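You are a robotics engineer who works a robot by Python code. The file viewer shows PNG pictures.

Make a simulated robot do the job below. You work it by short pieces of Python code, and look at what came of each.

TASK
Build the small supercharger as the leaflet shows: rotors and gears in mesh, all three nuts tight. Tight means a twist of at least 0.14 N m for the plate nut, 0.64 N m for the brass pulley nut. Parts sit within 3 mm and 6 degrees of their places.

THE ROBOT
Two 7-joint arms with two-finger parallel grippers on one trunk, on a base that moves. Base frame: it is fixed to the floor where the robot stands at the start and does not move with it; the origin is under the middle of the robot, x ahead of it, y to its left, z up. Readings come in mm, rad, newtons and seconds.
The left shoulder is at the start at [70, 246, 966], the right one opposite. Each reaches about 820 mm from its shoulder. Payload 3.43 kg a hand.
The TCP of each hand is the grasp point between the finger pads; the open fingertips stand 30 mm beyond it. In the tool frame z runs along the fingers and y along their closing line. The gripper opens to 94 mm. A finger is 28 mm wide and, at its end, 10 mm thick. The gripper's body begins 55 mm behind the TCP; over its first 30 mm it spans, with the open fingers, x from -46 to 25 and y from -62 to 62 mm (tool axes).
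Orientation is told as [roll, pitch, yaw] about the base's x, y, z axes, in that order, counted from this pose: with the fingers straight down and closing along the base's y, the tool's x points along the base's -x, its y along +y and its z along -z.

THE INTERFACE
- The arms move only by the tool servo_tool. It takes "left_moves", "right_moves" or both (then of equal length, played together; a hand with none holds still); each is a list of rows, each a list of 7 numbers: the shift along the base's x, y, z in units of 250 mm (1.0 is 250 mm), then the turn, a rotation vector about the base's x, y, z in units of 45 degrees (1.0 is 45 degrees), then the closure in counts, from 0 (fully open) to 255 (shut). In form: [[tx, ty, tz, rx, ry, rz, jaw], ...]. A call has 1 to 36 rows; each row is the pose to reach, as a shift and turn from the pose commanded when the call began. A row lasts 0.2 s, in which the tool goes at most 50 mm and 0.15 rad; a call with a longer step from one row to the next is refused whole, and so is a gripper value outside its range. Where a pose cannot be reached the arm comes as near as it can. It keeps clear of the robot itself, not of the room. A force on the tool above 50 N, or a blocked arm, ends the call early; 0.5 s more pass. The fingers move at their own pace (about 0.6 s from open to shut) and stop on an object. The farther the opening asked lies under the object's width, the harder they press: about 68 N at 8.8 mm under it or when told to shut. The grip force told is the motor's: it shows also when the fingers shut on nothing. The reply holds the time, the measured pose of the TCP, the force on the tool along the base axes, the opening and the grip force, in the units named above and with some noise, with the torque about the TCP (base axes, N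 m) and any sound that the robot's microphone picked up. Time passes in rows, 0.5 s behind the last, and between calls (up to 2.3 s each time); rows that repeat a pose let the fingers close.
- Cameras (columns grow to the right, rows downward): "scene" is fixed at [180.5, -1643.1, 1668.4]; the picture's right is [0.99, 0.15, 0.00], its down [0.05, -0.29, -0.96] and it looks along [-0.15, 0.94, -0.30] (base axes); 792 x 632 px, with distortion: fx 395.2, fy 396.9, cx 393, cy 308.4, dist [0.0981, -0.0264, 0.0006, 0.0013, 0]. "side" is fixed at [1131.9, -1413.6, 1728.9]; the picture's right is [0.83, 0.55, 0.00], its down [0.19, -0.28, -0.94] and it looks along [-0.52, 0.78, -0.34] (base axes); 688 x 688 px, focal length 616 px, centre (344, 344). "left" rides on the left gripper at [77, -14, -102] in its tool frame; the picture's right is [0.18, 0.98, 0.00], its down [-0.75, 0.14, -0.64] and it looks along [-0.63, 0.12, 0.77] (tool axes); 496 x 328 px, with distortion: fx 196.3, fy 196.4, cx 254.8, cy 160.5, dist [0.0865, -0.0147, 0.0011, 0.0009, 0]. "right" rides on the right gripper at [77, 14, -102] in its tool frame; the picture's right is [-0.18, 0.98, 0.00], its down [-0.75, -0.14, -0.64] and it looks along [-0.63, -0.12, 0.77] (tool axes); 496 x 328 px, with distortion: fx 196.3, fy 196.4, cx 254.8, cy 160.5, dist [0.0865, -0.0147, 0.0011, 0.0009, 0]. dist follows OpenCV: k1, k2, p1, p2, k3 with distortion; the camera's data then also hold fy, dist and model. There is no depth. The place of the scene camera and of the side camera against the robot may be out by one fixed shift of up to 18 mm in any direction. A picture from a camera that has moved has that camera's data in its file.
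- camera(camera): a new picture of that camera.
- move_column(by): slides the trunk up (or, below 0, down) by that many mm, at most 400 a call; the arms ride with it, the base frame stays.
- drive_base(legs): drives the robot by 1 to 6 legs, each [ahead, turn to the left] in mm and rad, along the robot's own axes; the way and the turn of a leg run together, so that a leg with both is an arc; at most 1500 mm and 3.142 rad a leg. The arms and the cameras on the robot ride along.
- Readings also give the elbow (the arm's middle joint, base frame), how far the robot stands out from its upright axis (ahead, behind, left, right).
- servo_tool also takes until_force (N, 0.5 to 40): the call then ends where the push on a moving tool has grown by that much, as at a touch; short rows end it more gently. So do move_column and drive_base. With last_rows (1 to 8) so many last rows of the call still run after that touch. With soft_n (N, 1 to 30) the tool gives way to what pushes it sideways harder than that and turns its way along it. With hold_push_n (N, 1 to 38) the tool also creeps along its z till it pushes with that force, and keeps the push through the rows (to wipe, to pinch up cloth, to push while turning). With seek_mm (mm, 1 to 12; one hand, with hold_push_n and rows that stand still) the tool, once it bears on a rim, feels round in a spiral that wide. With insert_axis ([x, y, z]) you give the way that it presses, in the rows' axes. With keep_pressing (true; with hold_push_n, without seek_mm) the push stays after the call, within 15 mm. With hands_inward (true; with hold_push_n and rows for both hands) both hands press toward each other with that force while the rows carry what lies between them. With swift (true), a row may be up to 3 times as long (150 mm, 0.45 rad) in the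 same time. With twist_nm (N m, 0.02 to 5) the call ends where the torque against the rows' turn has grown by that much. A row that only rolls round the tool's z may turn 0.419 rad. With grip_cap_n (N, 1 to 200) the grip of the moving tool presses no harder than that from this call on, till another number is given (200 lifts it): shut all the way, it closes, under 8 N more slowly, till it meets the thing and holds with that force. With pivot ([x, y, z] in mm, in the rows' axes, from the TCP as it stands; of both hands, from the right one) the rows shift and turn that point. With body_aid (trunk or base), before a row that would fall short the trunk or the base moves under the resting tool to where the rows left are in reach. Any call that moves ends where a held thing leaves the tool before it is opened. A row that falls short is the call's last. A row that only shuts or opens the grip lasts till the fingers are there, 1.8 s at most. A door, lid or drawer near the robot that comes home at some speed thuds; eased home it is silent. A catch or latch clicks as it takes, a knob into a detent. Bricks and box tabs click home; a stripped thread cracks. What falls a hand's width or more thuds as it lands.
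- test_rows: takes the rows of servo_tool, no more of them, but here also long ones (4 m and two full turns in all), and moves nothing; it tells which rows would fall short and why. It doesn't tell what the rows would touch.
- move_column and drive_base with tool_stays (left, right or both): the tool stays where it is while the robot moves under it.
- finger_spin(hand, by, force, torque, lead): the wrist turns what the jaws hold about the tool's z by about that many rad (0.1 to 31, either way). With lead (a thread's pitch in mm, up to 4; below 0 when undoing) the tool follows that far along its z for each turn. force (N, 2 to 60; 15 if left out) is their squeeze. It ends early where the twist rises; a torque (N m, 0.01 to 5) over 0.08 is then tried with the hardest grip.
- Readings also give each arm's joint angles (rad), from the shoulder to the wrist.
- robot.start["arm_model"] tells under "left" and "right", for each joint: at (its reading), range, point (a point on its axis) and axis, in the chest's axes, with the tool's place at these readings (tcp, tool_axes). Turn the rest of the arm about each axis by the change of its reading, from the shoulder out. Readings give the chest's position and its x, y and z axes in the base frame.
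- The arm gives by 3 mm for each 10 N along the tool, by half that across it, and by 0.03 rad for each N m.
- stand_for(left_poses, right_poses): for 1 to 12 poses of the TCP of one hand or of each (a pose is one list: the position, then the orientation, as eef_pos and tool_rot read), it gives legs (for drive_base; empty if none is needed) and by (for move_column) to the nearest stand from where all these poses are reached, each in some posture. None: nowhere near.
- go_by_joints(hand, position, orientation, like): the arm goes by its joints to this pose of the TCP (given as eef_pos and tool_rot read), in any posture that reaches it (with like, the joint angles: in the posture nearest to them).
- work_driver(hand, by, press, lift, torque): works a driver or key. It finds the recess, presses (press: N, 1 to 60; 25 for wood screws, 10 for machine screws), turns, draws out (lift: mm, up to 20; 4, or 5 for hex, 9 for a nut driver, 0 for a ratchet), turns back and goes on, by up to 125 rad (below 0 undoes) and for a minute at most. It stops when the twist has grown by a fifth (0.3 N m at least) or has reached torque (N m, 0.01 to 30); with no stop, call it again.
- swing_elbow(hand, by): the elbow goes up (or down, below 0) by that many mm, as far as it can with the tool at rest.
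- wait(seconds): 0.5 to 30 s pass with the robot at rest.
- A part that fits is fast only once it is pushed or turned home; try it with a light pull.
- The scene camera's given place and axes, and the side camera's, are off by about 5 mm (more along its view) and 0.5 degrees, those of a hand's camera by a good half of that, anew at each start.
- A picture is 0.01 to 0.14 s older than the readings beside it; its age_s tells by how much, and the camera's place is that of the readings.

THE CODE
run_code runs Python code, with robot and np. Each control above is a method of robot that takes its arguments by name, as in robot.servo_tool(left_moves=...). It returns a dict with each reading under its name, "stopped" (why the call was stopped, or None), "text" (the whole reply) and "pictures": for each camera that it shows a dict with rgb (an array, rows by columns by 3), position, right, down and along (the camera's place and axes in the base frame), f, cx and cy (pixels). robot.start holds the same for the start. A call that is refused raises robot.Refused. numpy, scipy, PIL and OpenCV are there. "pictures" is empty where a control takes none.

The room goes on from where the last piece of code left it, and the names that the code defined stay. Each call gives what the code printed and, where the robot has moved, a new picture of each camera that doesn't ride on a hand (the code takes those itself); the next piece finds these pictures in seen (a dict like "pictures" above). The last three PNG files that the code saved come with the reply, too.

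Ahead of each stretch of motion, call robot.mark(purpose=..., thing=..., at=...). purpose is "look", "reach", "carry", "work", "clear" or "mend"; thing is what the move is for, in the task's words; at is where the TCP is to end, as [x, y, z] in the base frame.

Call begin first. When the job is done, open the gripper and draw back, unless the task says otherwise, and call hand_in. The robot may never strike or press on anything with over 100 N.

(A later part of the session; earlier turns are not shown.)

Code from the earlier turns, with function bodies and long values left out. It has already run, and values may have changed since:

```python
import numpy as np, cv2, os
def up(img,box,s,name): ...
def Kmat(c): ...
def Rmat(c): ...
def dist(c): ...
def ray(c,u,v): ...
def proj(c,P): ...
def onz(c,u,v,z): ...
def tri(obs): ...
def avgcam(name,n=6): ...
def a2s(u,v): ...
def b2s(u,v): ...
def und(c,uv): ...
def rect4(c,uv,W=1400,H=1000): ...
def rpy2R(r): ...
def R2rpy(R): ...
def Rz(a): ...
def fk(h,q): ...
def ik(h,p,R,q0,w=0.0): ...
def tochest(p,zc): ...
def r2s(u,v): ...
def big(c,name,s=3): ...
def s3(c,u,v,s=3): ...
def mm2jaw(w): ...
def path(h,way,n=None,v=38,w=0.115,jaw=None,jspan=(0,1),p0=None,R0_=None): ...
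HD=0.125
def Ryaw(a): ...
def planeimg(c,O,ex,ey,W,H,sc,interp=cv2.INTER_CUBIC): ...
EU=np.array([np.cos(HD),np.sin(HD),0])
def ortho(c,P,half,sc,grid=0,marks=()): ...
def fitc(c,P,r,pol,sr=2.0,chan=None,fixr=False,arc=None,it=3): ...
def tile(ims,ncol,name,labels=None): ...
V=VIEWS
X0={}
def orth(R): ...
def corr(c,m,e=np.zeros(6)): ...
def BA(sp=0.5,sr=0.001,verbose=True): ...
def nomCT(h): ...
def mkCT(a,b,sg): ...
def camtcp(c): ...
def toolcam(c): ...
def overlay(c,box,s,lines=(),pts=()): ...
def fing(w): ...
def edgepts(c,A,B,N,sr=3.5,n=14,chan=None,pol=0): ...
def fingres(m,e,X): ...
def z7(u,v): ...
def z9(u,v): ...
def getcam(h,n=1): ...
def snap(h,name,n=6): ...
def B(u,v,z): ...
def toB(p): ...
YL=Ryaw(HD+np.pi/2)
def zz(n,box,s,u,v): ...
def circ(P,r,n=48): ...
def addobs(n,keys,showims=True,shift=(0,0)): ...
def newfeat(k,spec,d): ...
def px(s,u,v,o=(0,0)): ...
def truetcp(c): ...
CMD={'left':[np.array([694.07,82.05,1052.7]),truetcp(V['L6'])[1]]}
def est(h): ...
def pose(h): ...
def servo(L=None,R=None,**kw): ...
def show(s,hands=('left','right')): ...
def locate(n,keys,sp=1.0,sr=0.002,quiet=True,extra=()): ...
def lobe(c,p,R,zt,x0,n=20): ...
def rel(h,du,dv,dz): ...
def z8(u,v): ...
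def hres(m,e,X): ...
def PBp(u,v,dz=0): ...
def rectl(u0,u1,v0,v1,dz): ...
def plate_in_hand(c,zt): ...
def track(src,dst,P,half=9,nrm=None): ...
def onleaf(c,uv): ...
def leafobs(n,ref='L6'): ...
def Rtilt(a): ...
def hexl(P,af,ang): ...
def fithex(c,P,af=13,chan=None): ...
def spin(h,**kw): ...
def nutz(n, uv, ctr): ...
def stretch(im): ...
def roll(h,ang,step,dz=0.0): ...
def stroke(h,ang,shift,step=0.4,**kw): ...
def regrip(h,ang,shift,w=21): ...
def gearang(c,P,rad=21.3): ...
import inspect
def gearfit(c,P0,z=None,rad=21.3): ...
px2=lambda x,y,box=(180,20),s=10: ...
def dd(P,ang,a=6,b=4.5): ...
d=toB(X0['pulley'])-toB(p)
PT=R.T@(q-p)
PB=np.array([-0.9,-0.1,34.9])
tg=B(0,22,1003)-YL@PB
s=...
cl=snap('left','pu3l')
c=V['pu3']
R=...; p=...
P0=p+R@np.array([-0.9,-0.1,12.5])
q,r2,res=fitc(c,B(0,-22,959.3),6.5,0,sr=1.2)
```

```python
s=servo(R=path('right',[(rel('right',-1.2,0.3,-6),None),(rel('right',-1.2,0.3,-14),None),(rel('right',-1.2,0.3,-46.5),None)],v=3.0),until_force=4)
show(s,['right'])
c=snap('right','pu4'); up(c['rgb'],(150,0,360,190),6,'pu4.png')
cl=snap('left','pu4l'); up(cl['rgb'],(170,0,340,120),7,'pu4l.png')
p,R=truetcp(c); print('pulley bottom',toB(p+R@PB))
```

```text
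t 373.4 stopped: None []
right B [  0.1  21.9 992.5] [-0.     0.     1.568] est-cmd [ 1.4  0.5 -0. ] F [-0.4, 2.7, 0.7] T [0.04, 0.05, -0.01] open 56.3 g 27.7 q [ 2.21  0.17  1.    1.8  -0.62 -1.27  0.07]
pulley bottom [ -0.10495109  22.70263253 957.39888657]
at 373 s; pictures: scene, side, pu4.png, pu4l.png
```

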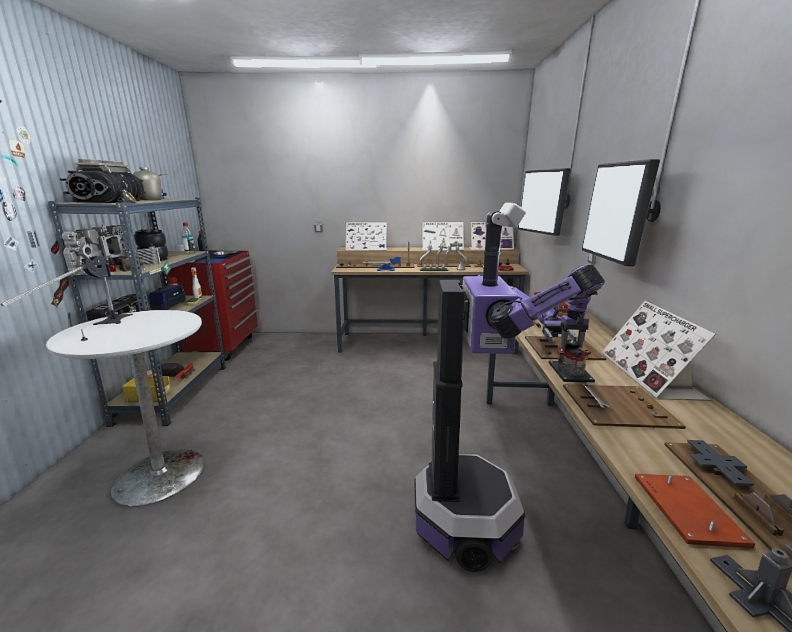

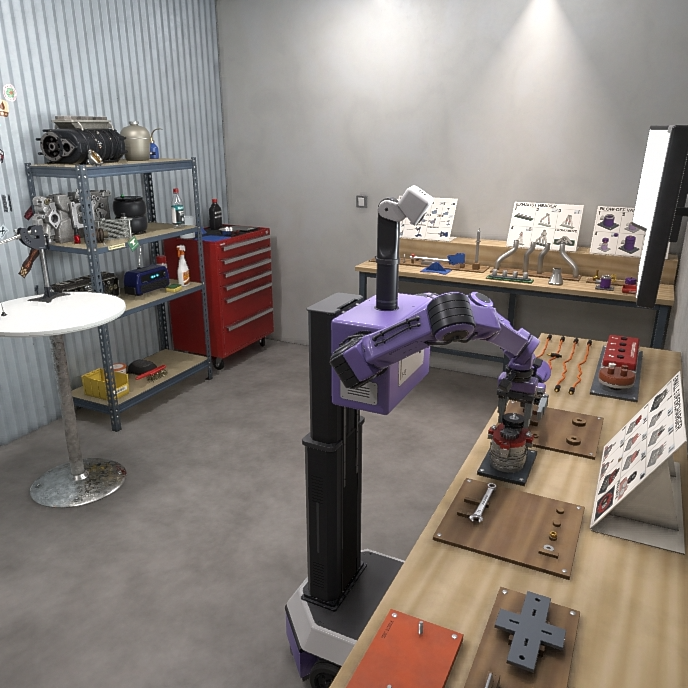

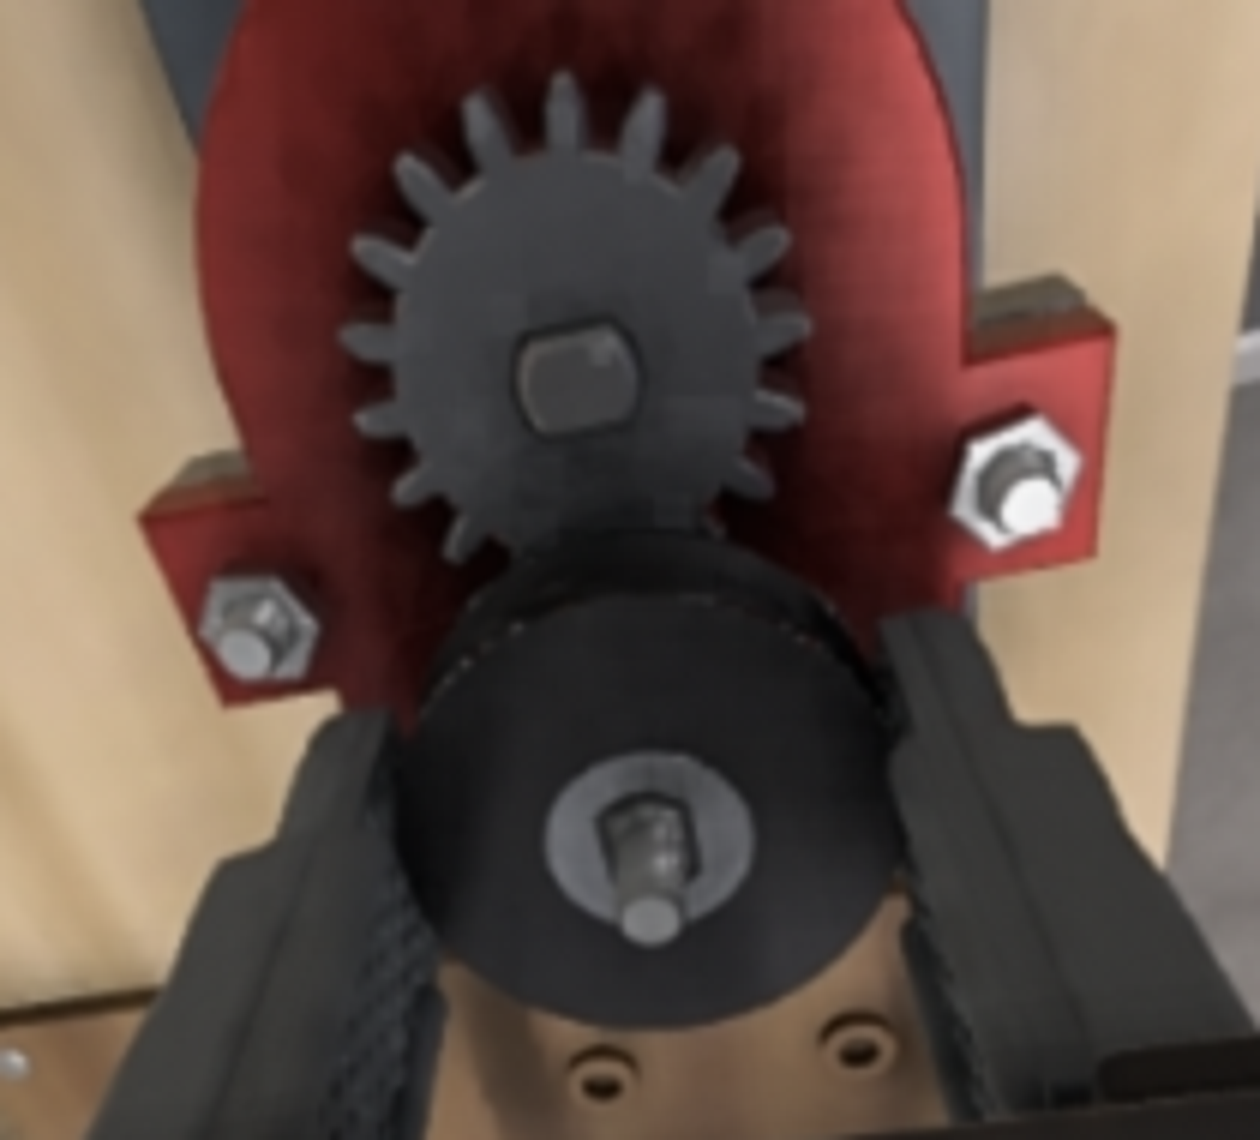

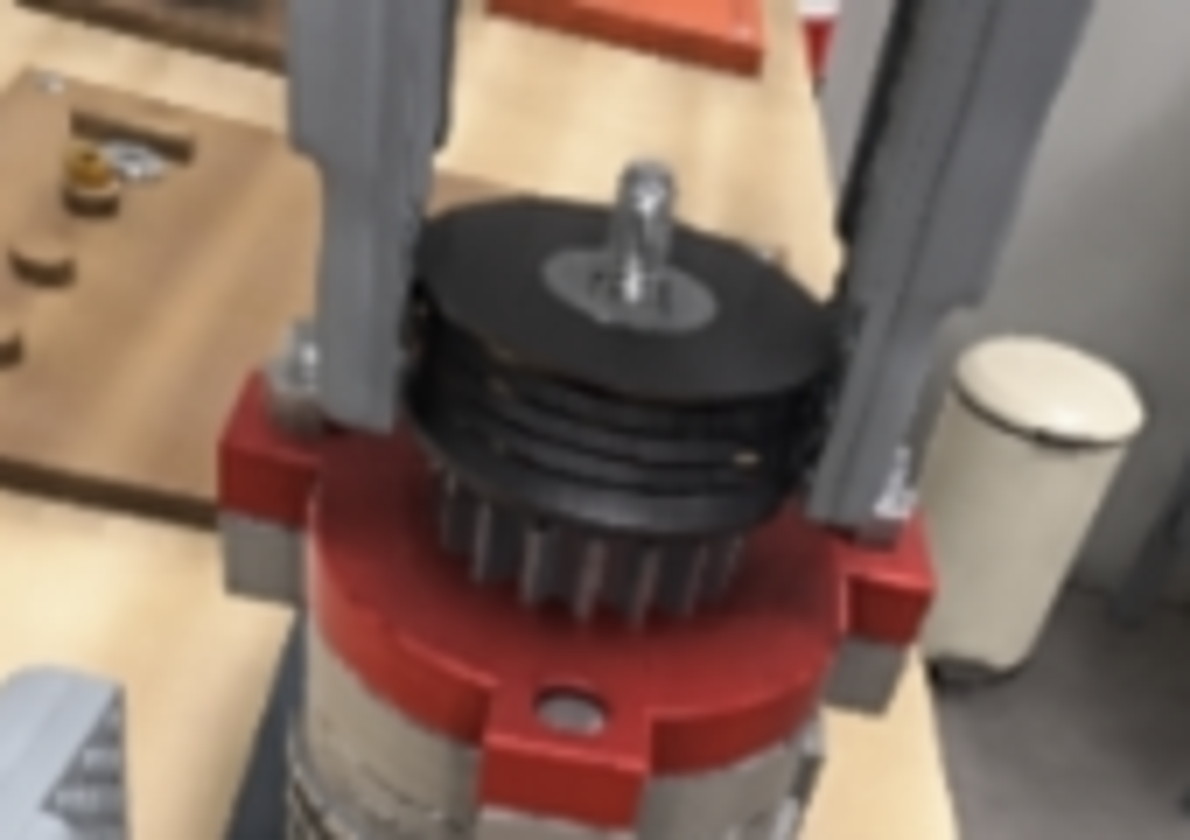

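```python
c=V['pu4']
p,R=locate('pu4',['studN'],extra=[('sF',B(46,0,958.8),px2(244,652,(150,0),6),0.25),('shR',B(0.3,-21.9,959.5),px2(578,380,(150,0),6),0.25)])
print('pulley top',toB(p+R@np.array([-0.95,-0.1,12.5])))
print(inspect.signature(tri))
W=X0['washer']
ims=[]
for n in ['pu1','pu2','r0','ga1']:
    ims.append(ortho(V[n],W,30,8,grid=5,marks=[(W,11),(W,4.2)]))
tile(ims,4,'o.png')
up(V['pu4l']['rgb'],(175,10,205,38),28,'w.png')
```

```text
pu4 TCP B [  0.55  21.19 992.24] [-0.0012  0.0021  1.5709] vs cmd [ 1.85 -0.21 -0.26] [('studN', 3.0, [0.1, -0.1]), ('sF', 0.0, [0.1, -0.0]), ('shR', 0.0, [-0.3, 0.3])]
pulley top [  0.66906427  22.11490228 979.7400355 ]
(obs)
at 373 s; pictures: o.png, w.png
```

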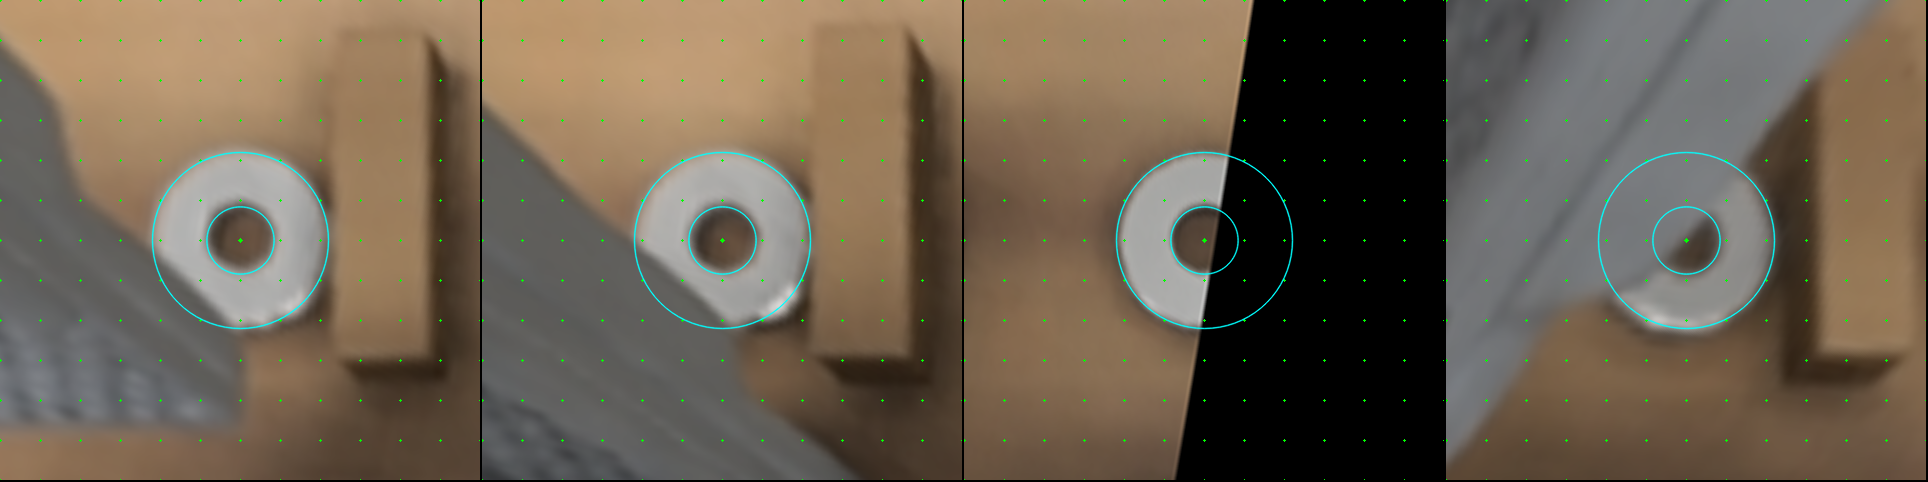

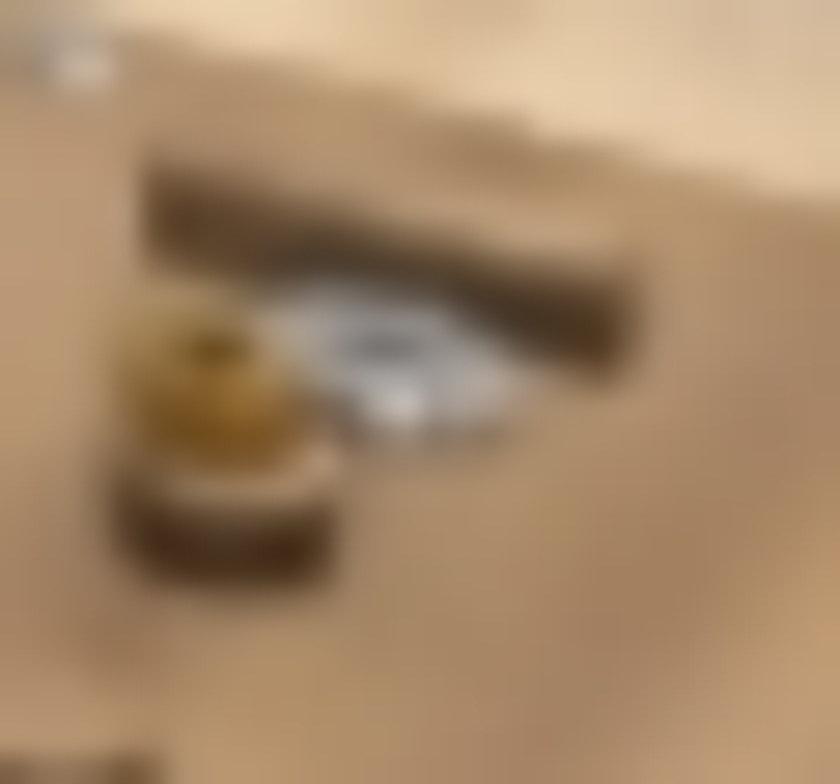

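```python
CMD['right'][0]=(p+est('right')[0])/2
robot.mark(purpose='clear',thing='pulley',at=[float(x) for x in B(0,21,1030)])
jo=mm2jaw(65)
s=servo(R=[[0.,0,0,0,0,0,jo]]+path('right',[(rel('right',0,0,36),None)],v=13,jaw=jo,jspan=(-1,0)))
show(s,['right'])
robot.mark(purpose='reach',thing='washer',at=[float(x) for x in B(156,-326,890)])
s=servo(R=path('right',[(B(8,-10,1038),YL),(B(80,-170,1015),YL),(B(151,-316,950),YL),(B(156,-326,914),YL)],v=33,jaw=mm2jaw(34),jspan=(0.35,0.7)))
show(s,['right'])
c=snap('right','wa1'); big(c,'wa1.png',3)
cl=snap('left','wa1l'); up(cl['rgb'],(170,0,340,120),7,'wa1l.png')
```

```text
t 375.1 stopped: None []
right B [  -1.3   20.8 1028.1] [-0.    -0.001  1.568] est-cmd [-1.7 -0.8 -0.2] F [-0.7, 0.6, 0.1] T [0.0, 0.0, -0.03] open 65.7 g 0.1 q [ 2.28  0.19  1.03  1.79 -0.53 -1.35  0.06]
t 378.8 stopped: None []
right B [ 154.7 -327.   915.1] [0.002 0.005 1.571] est-cmd [-1.3 -1.   1.1] F [-0.2, 0.1, 0.7] T [-0.01, -0.02, -0.01] open 34.6 g 0.1 q [ 1.95  0.79  0.81  1.4  -0.81 -1.38 -0.75]
at 379 s; pictures: scene, side, wa1.png, wa1l.png
```

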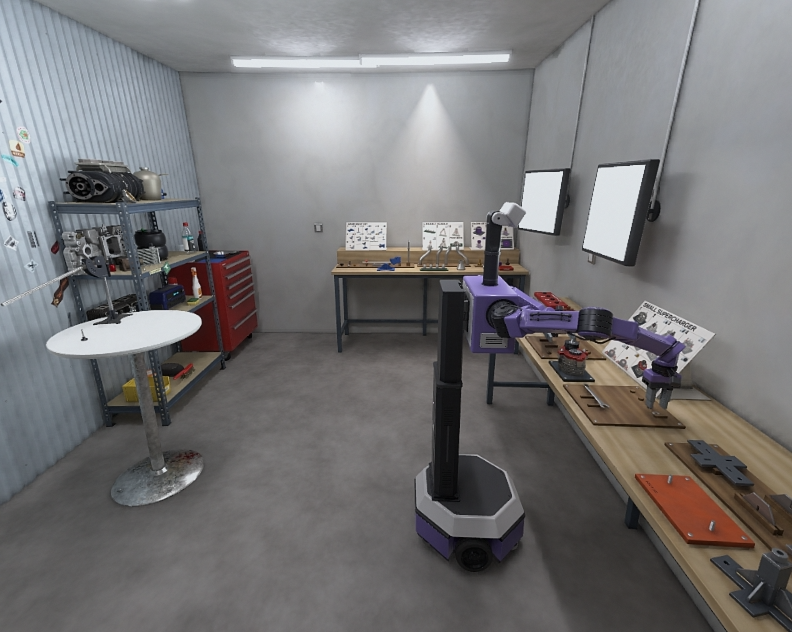

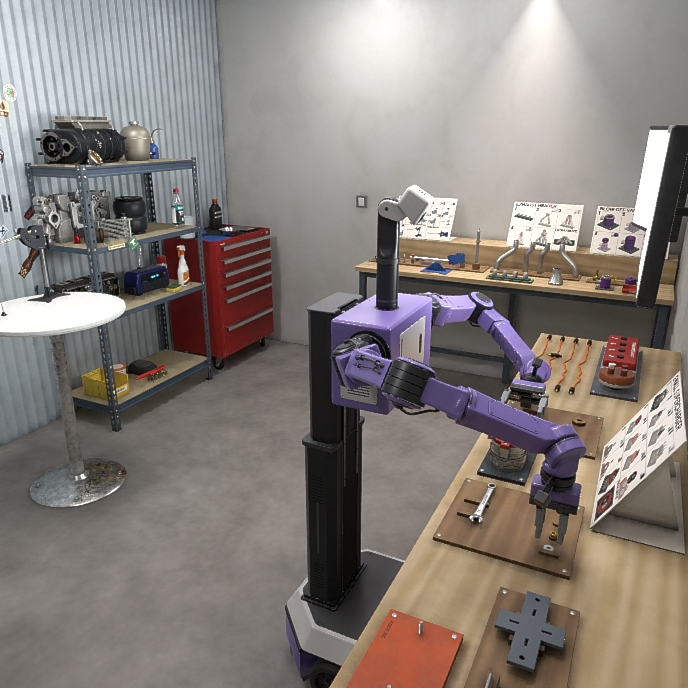

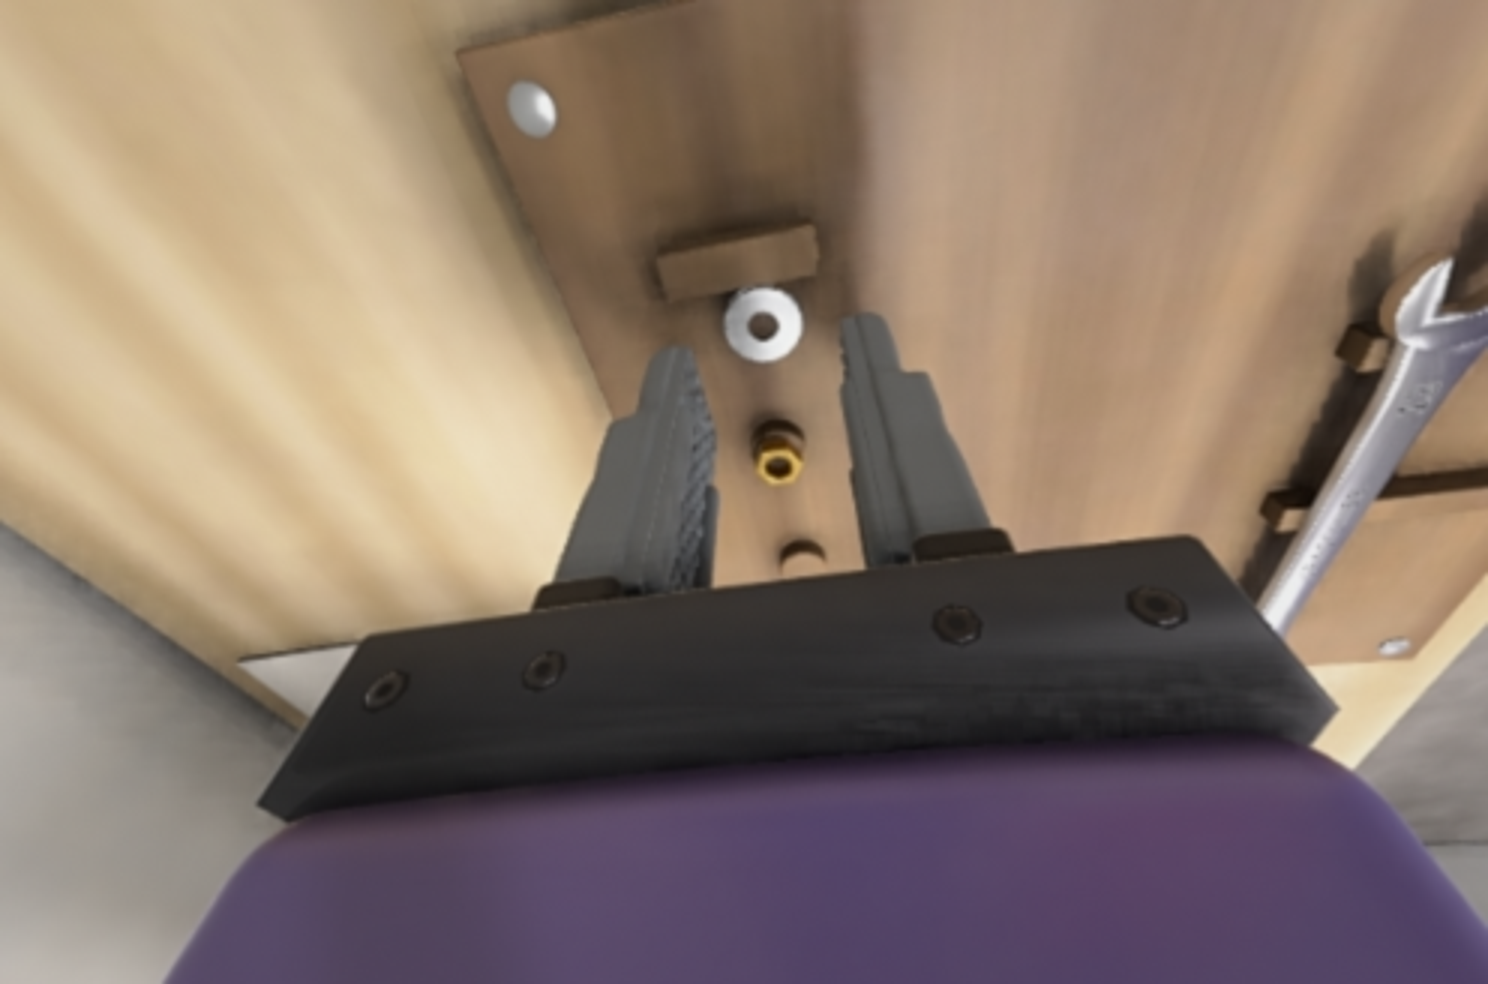

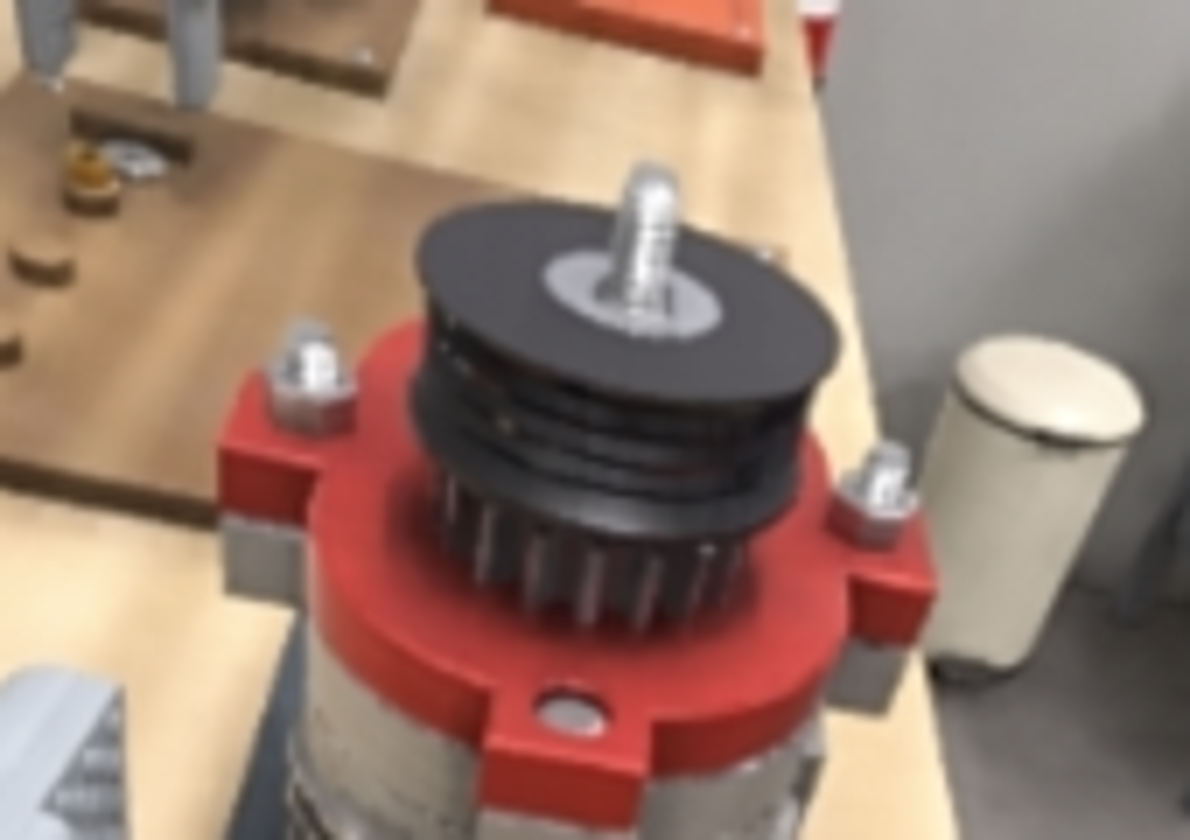

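```python
p,R=locate('wa1',['washer','tR_fR','brass'])
d=np.array([155.95,-326.0,888.0])-toB(p); print(d)
s=servo(R=path('right',[(rel('right',d[0],d[1],-10),None),(rel('right',d[0],d[1],d[2]+7),None)],v=5),until_force=3)
show(s,['right'])
if not s['stopped']:
    s=servo(R=path('right',[(rel('right',0,0,-8.5),None)],v=0.9),until_force=2.5); show(s,['right'])
c=snap('right','wa2'); up(c['rgb'],(190,60,330,180),8,'wa2.png')
p,R=locate('wa2',['washer','tR_fR','brass'])
```

```text
wa1 TCP B [ 153.84 -326.69  916.69] [0.002  0.0052 1.5702] vs cmd [-2.16 -0.69  2.69] [('washer', 10.8, [0.0, 0.3]), ('tR_fR', 5.0, [0.1, -0.8]), ('brass', 4.2, [-0.1, -0.5])]
[  2.11365769   0.69484766 -28.69354917]
t 380.6 stopped: None []
right B [ 158.9 -326.   891.9] [0.001 0.005 1.572] est-cmd [ 0.8 -0.7 -0.4] F [0.4, 0.1, -0.9] T [0.05, 0.04, -0.02] open 34.6 g 0.1 q [ 1.9   0.76  0.8   1.36 -0.83 -1.32 -0.78]
t 382.4 stopped: stopped in row 6 (right hand): the force on the tool changed by as much as was asked; the commanded pose now lies on the row's line, as far along as the tool got ["stopped in row 6 (right hand): the force on the tool changed by as much as was asked; the commanded pose now lies on the row's line, as far along as the tool got"]
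right B [ 157.9 -325.4  889.7] [0.001 0.005 1.57 ] est-cmd [0. 0. 0.] F [0.2, -0.4, 0.3] T [0.04, -0.03, 0.03] open 34.6 g 0.0 q [ 1.9   0.76  0.8   1.36 -0.83 -1.32 -0.78]
wa2 TCP B [ 157.2  -326.36  891.16] [0.0027 0.0053 1.5679] vs cmd [-0.69 -0.92  1.48] [('washer', 10.8, [0.0, 0.2]), ('tR_fR', 5.0, [0.0, -0.6]), ('brass', 4.1, [-0.0, -0.6])]
at 382 s; pictures: scene, side, wa2.png
```

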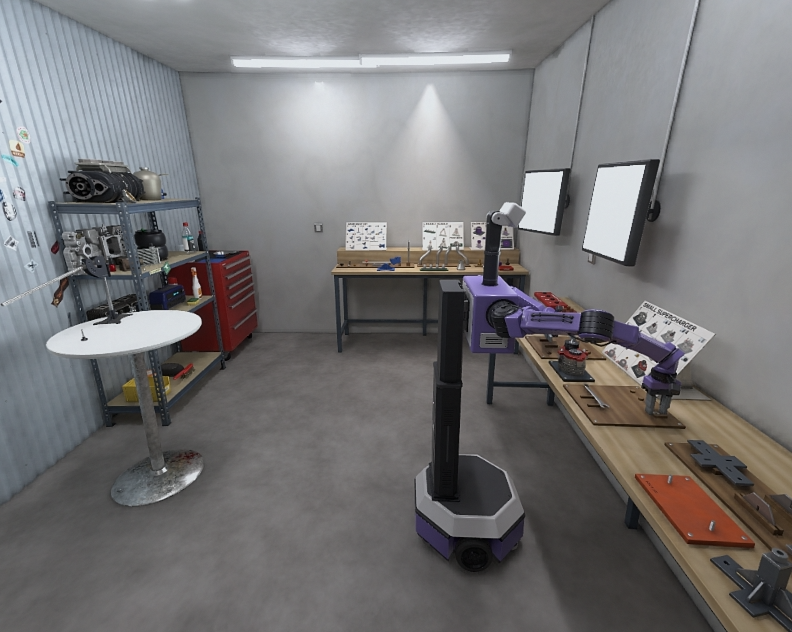

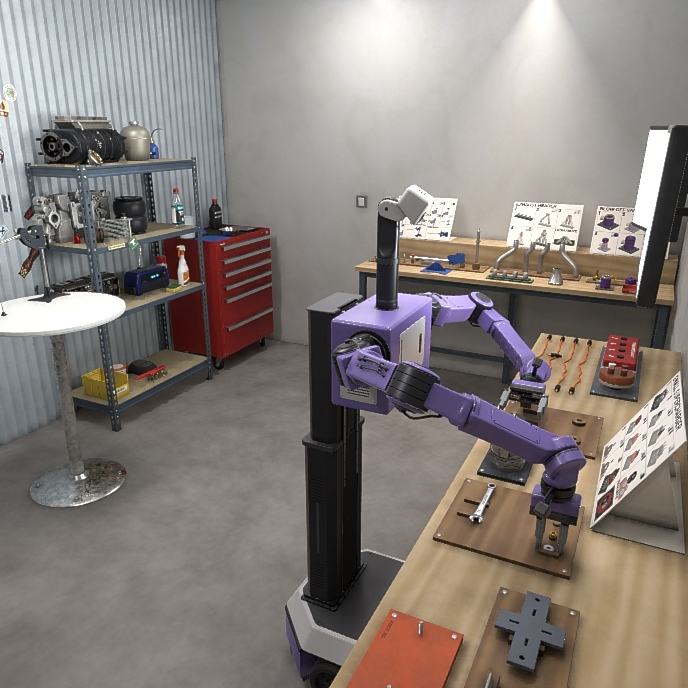

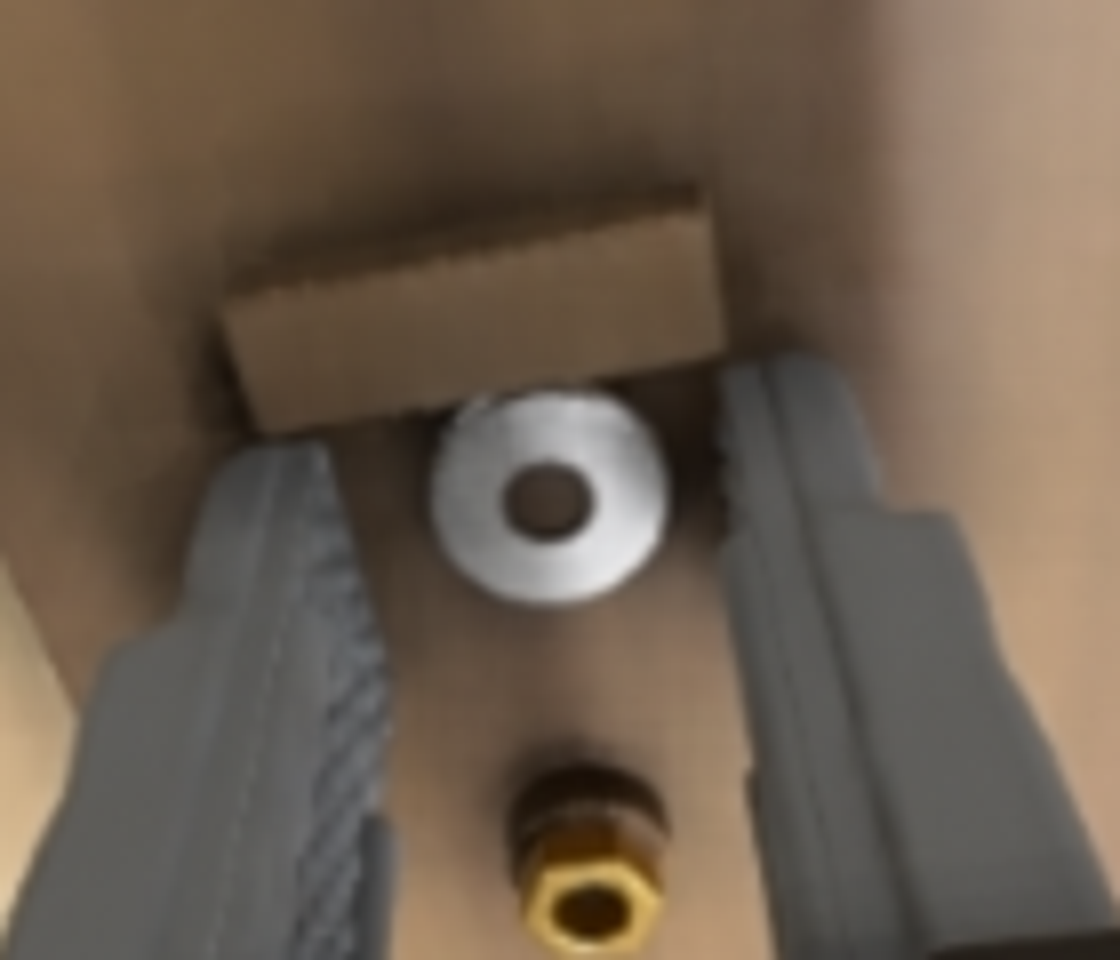

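```python
s=servo(R=[[0.,0,0,0,0,0,255.]],grip_cap_n=18); show(s,['right'])
c=snap('right','wa3'); up(c['rgb'],(190,60,330,180),8,'wa3.png')
p,R=truetcp(c)
q,r2,res=fitc(c,p+R@np.array([3.6,0,27.5]),4.3,-1); print(R.T@(q-p),r2)
```

```text
t 383.6 stopped: None []
right B [ 157.4 -325.2  889.7] [0.002 0.004 1.57 ] est-cmd [-0.5  0.2  0. ] F [1.1, -0.9, 0.1] T [0.02, -0.01, -0.03] open 21.0 g 13.3 q [ 1.9   0.76  0.8   1.36 -0.83 -1.32 -0.78]
[ 4.54843609 -0.085826   27.50438358] 4.157231986441167
at 384 s; pictures: scene, side, wa3.png
```

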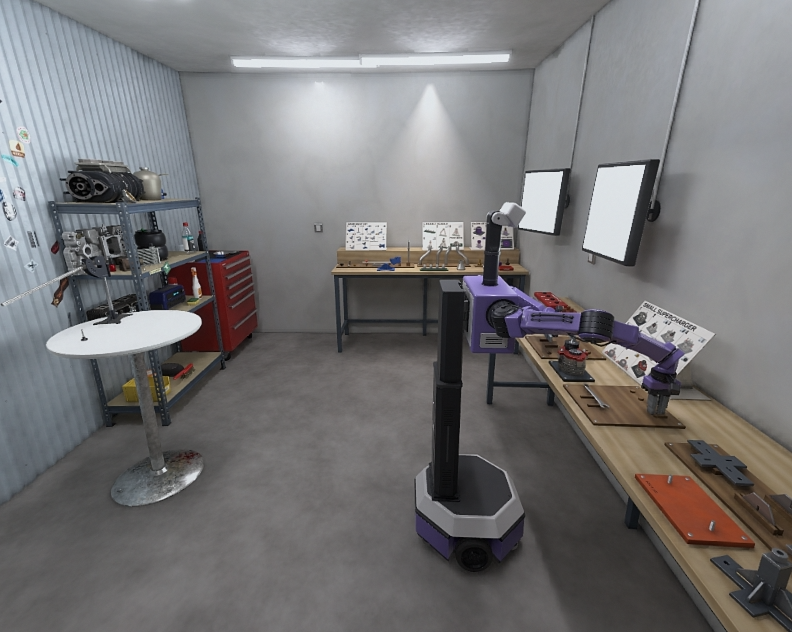

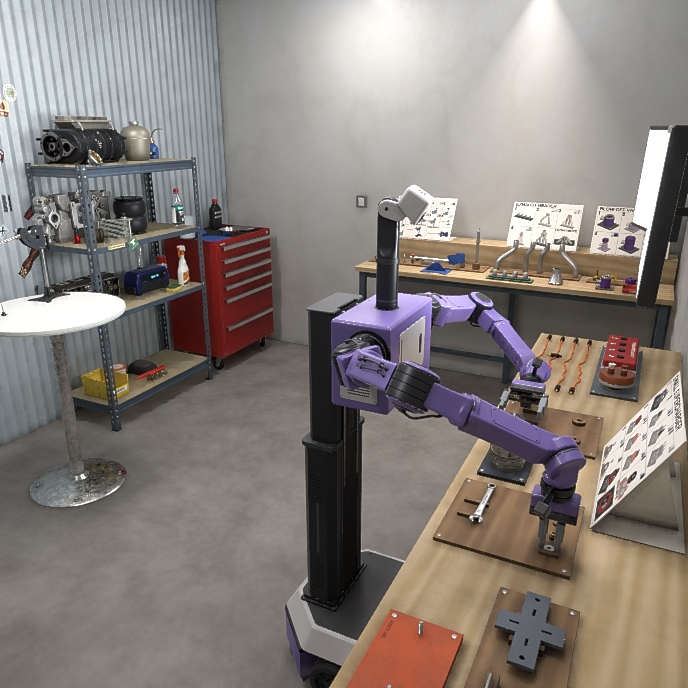

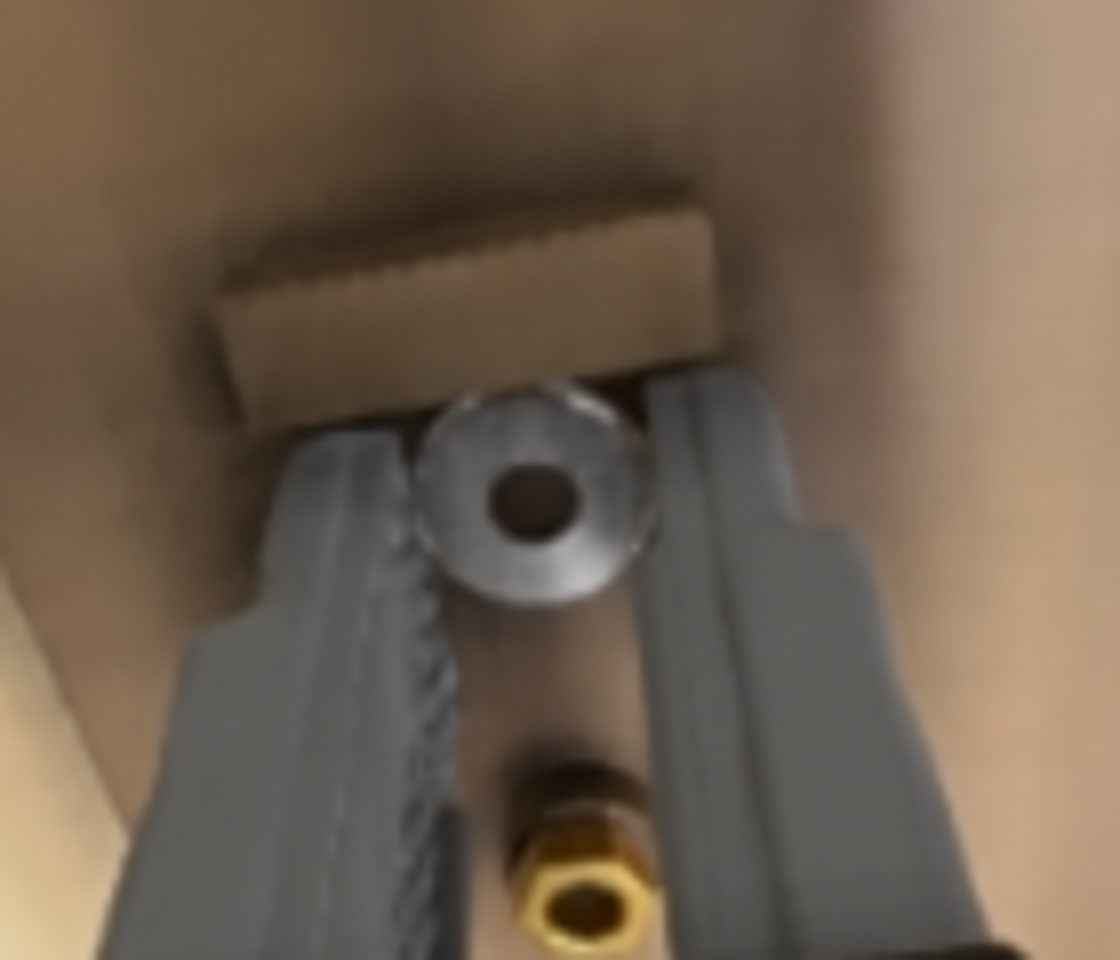

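```python
WB=np.array([4.5,-0.05,30.0])
CMD['right'][0]=CMD['right'][0]-EU*0.5
tg=B(0,22,1002)-YL@WB
robot.mark(purpose='carry',thing='washer',at=[float(x) for x in np.r_[tg[:2],1011]])
s=servo(R=path('right',[(rel('right',0,0,18),None)],v=7)); show(s,['right'])
c=snap('right','wa4'); p,R=truetcp(c)
q,r2,res=fitc(c,p+R@np.array([4.5,0,27.5]),4.3,-1); print(R.T@(q-p),r2)
if s['right_opening']>19:
    s=servo(R=path('right',[(rel('right',-3,5,35),YL),(B(95,-205,1015),YL),(B(8,-10,1043),YL),(np.r_[tg[:2],1033],YL)],v=33))
    show(s,['right'])
c=snap('right','wa5'); up(c['rgb'],(150,0,360,190),6,'wa5.png')
cl=snap('left','wa5l'); up(cl['rgb'],(210,0,320,70),11,'wa5l.png')
```

```text
t 384.7 stopped: None []
right B [ 157.1 -325.3  907.7] [0.001 0.004 1.572] est-cmd [-0.3  0.1 -0. ] F [0.1, 0.0, 0.1] T [0.0, -0.01, 0.0] open 21.0 g 13.4 q [ 1.94  0.77  0.8   1.38 -0.8  -1.35 -0.77]
[ 4.50282993 -0.06739864 27.499954  ] 4.217351107097064
t 388.6 stopped: None []
right B [  -0.3   27.5 1034.7] [-0.002 -0.001  1.57 ] est-cmd [-0.3  1.   1.7] F [-0.4, -0.5, 0.2] T [0.02, 0.0, 0.02] open 21.0 g 13.8 q [ 2.3   0.16  1.03  1.77 -0.5  -1.34  0.05]
at 389 s; pictures: scene, side, wa5.png, wa5l.png
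```

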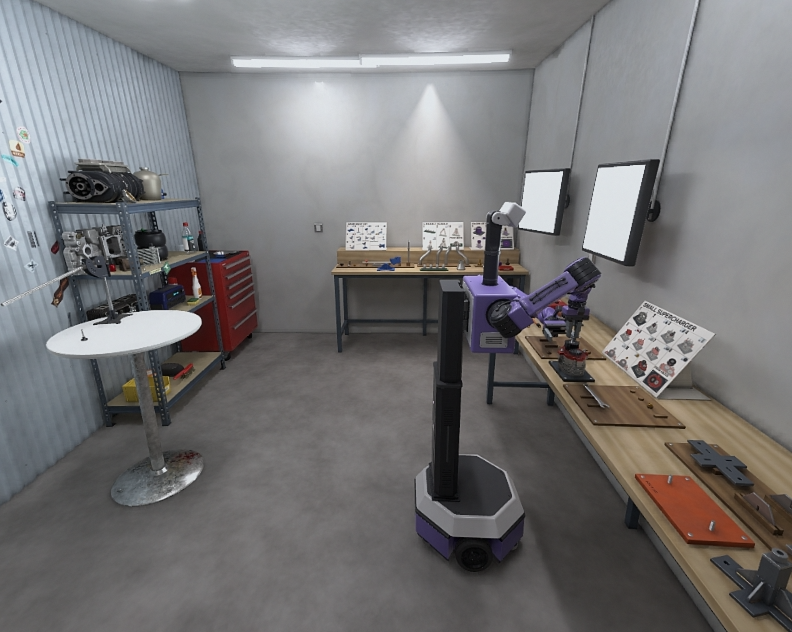

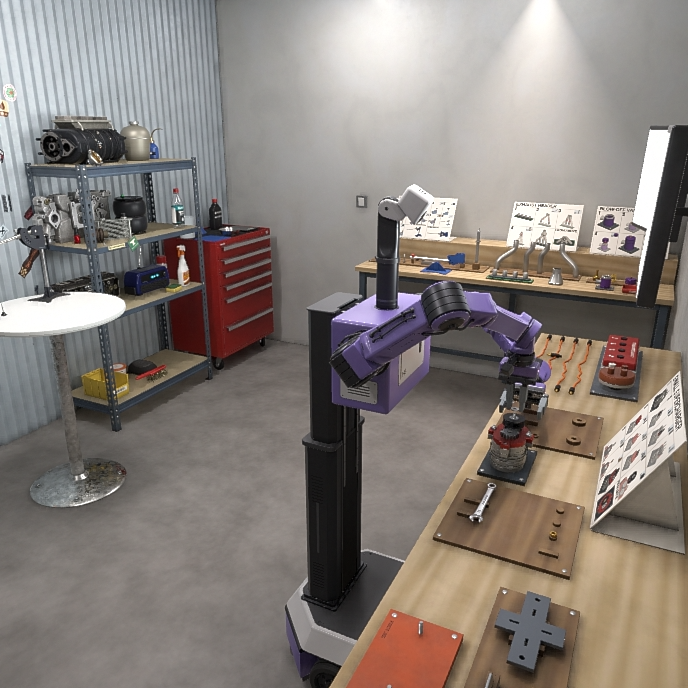

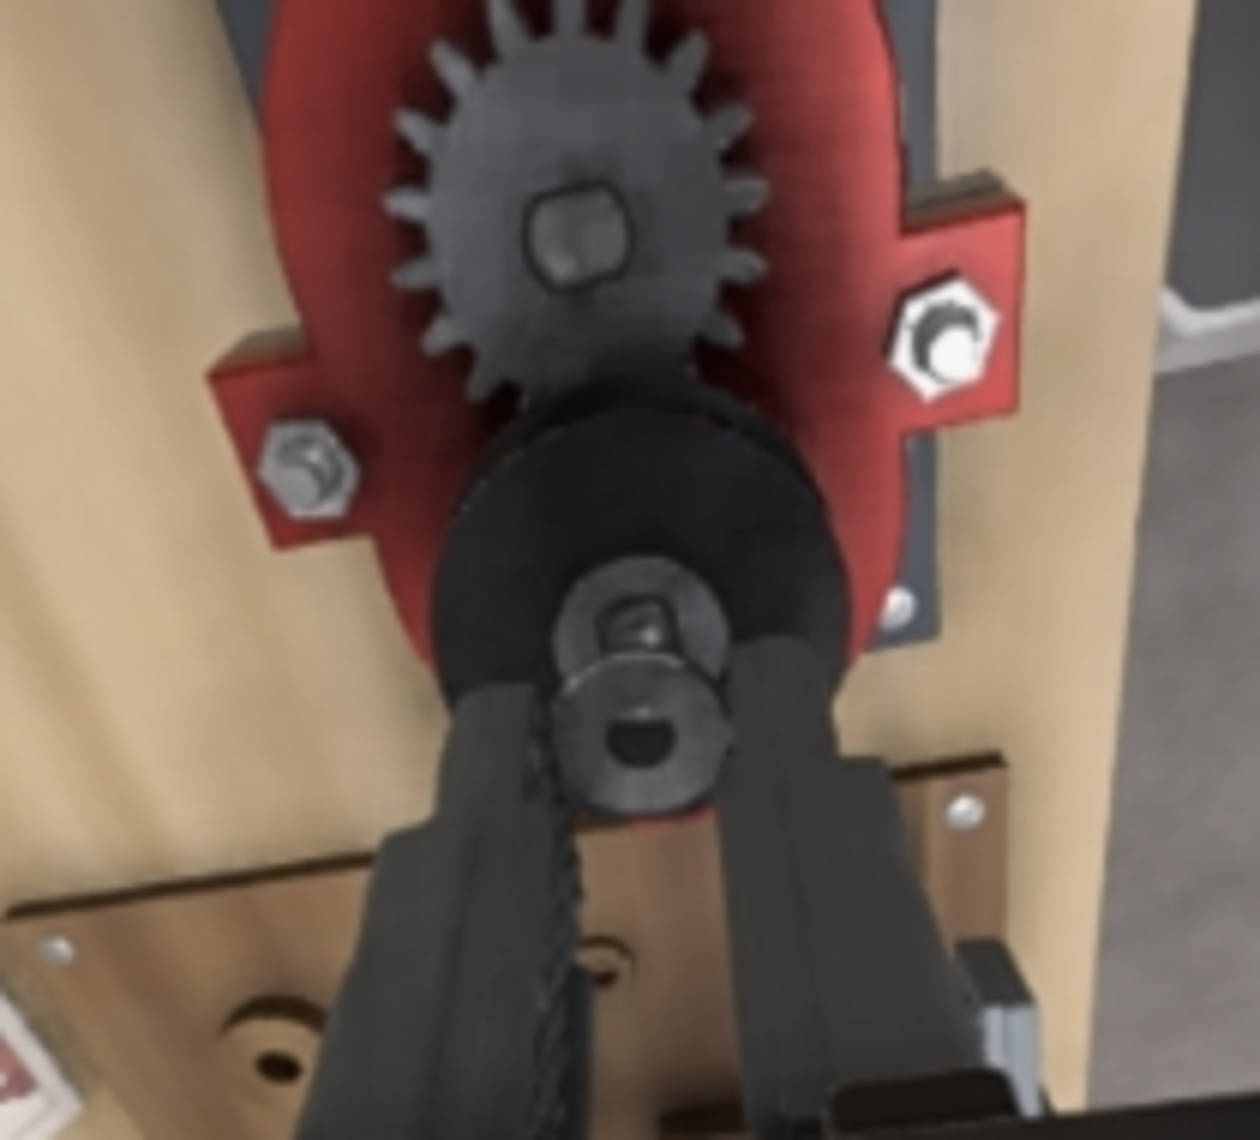

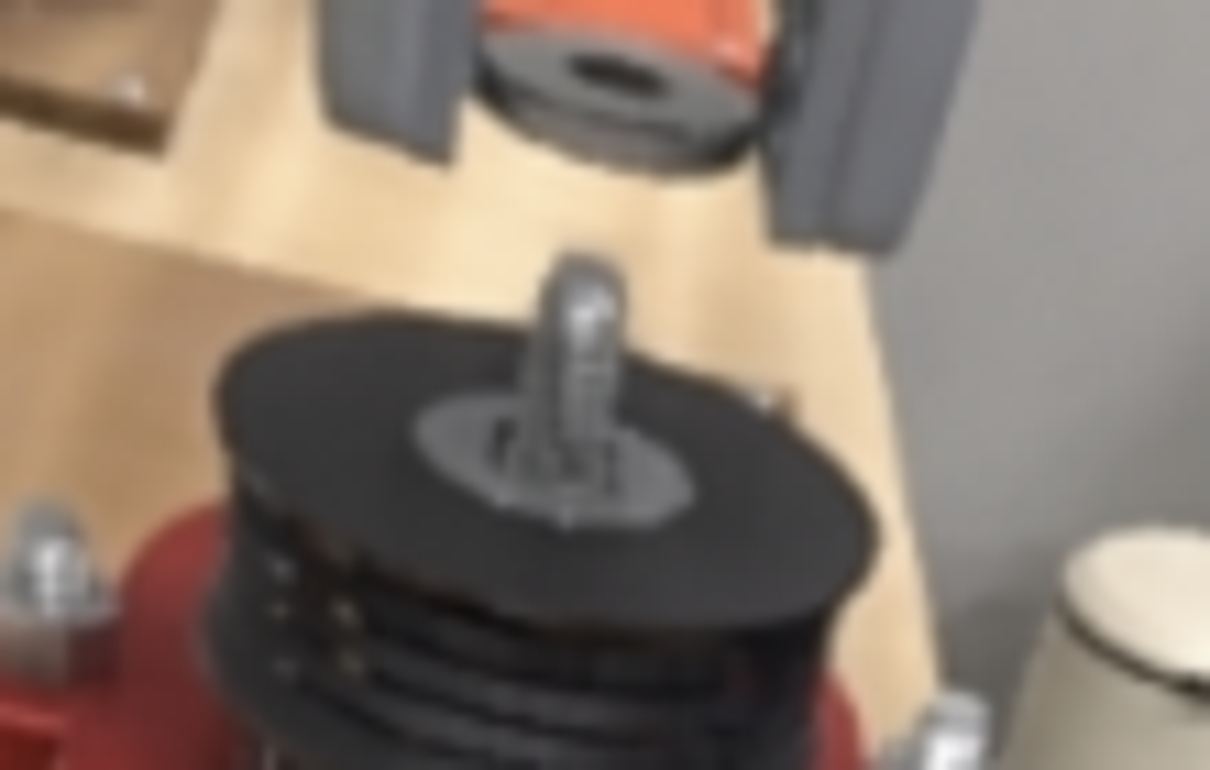

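```python
c=V['wa5']
p,R=locate('wa5',['studN'],extra=[('sF',B(46,0,958.8),px2(301,481,(150,0),6),0.25),('shR',B(0.3,-21.9,959.5),px2(578,235,(150,0),6),0.25)])
print('washer bottom',toB(p+R@WB))
q,r2,res=fitc(c,B(0,22,980.3),12,1,arc=(np.pi+0.3,2*np.pi-0.1),fixr=True); print('hub',toB(q),r2,res)
# shaft tip from earlier located views
for n,uv in [('pu4',px2(650,918,(150,0),6)),('gb5',px2(650,983,(150,0),6))]:
    for z in (993,994,995): print(n,z,toB(onz(V[n],uv,z)).round(2))
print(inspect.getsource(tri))
```

```text
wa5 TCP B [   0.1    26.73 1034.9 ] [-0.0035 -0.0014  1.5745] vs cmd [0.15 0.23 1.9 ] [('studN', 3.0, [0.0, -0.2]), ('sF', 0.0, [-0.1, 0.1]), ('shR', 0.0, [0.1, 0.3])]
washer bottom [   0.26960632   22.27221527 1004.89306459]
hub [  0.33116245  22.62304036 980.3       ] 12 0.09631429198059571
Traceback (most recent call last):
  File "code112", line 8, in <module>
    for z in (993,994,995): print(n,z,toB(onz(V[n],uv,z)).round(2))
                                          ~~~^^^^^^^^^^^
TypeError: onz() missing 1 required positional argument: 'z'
at 389 s; pictures: none, as the robot has not moved
```

```python
s=servo(R=path('right',[(rel('right',-0.2,0.0,-8),None),(rel('right',-0.2,0.0,-26),None)],v=1.8),until_force=2.5)
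show(s,['right'])
c=snap('right','wa6'); up(c['rgb'],(150,0,360,190),6,'wa6.png')
cl=snap('left','wa6l'); up(cl['rgb'],(210,0,320,70),11,'wa6l.png')
```

```text
t 392.3 stopped: stopped in row 16 (right hand): the force on the tool changed by as much as was asked; the commanded pose now lies on the row's line, as far along as the tool got ["stopped in row 16 (right hand): the force on the tool changed by as much as was asked; the commanded pose now lies on the row's line, as far along as the tool got"]
right B [   0.3   25.7 1011.4] [-0.001 -0.004  1.572] est-cmd [0. 0. 0.] F [0.1, 0.2, 1.4] T [0.0, 0.05, 0.0] open 21.0 g 14.1 q [ 2.26  0.16  1.01  1.78 -0.55 -1.3   0.05]
at 392 s; pictures: scene, side, wa6.png, wa6l.png
```

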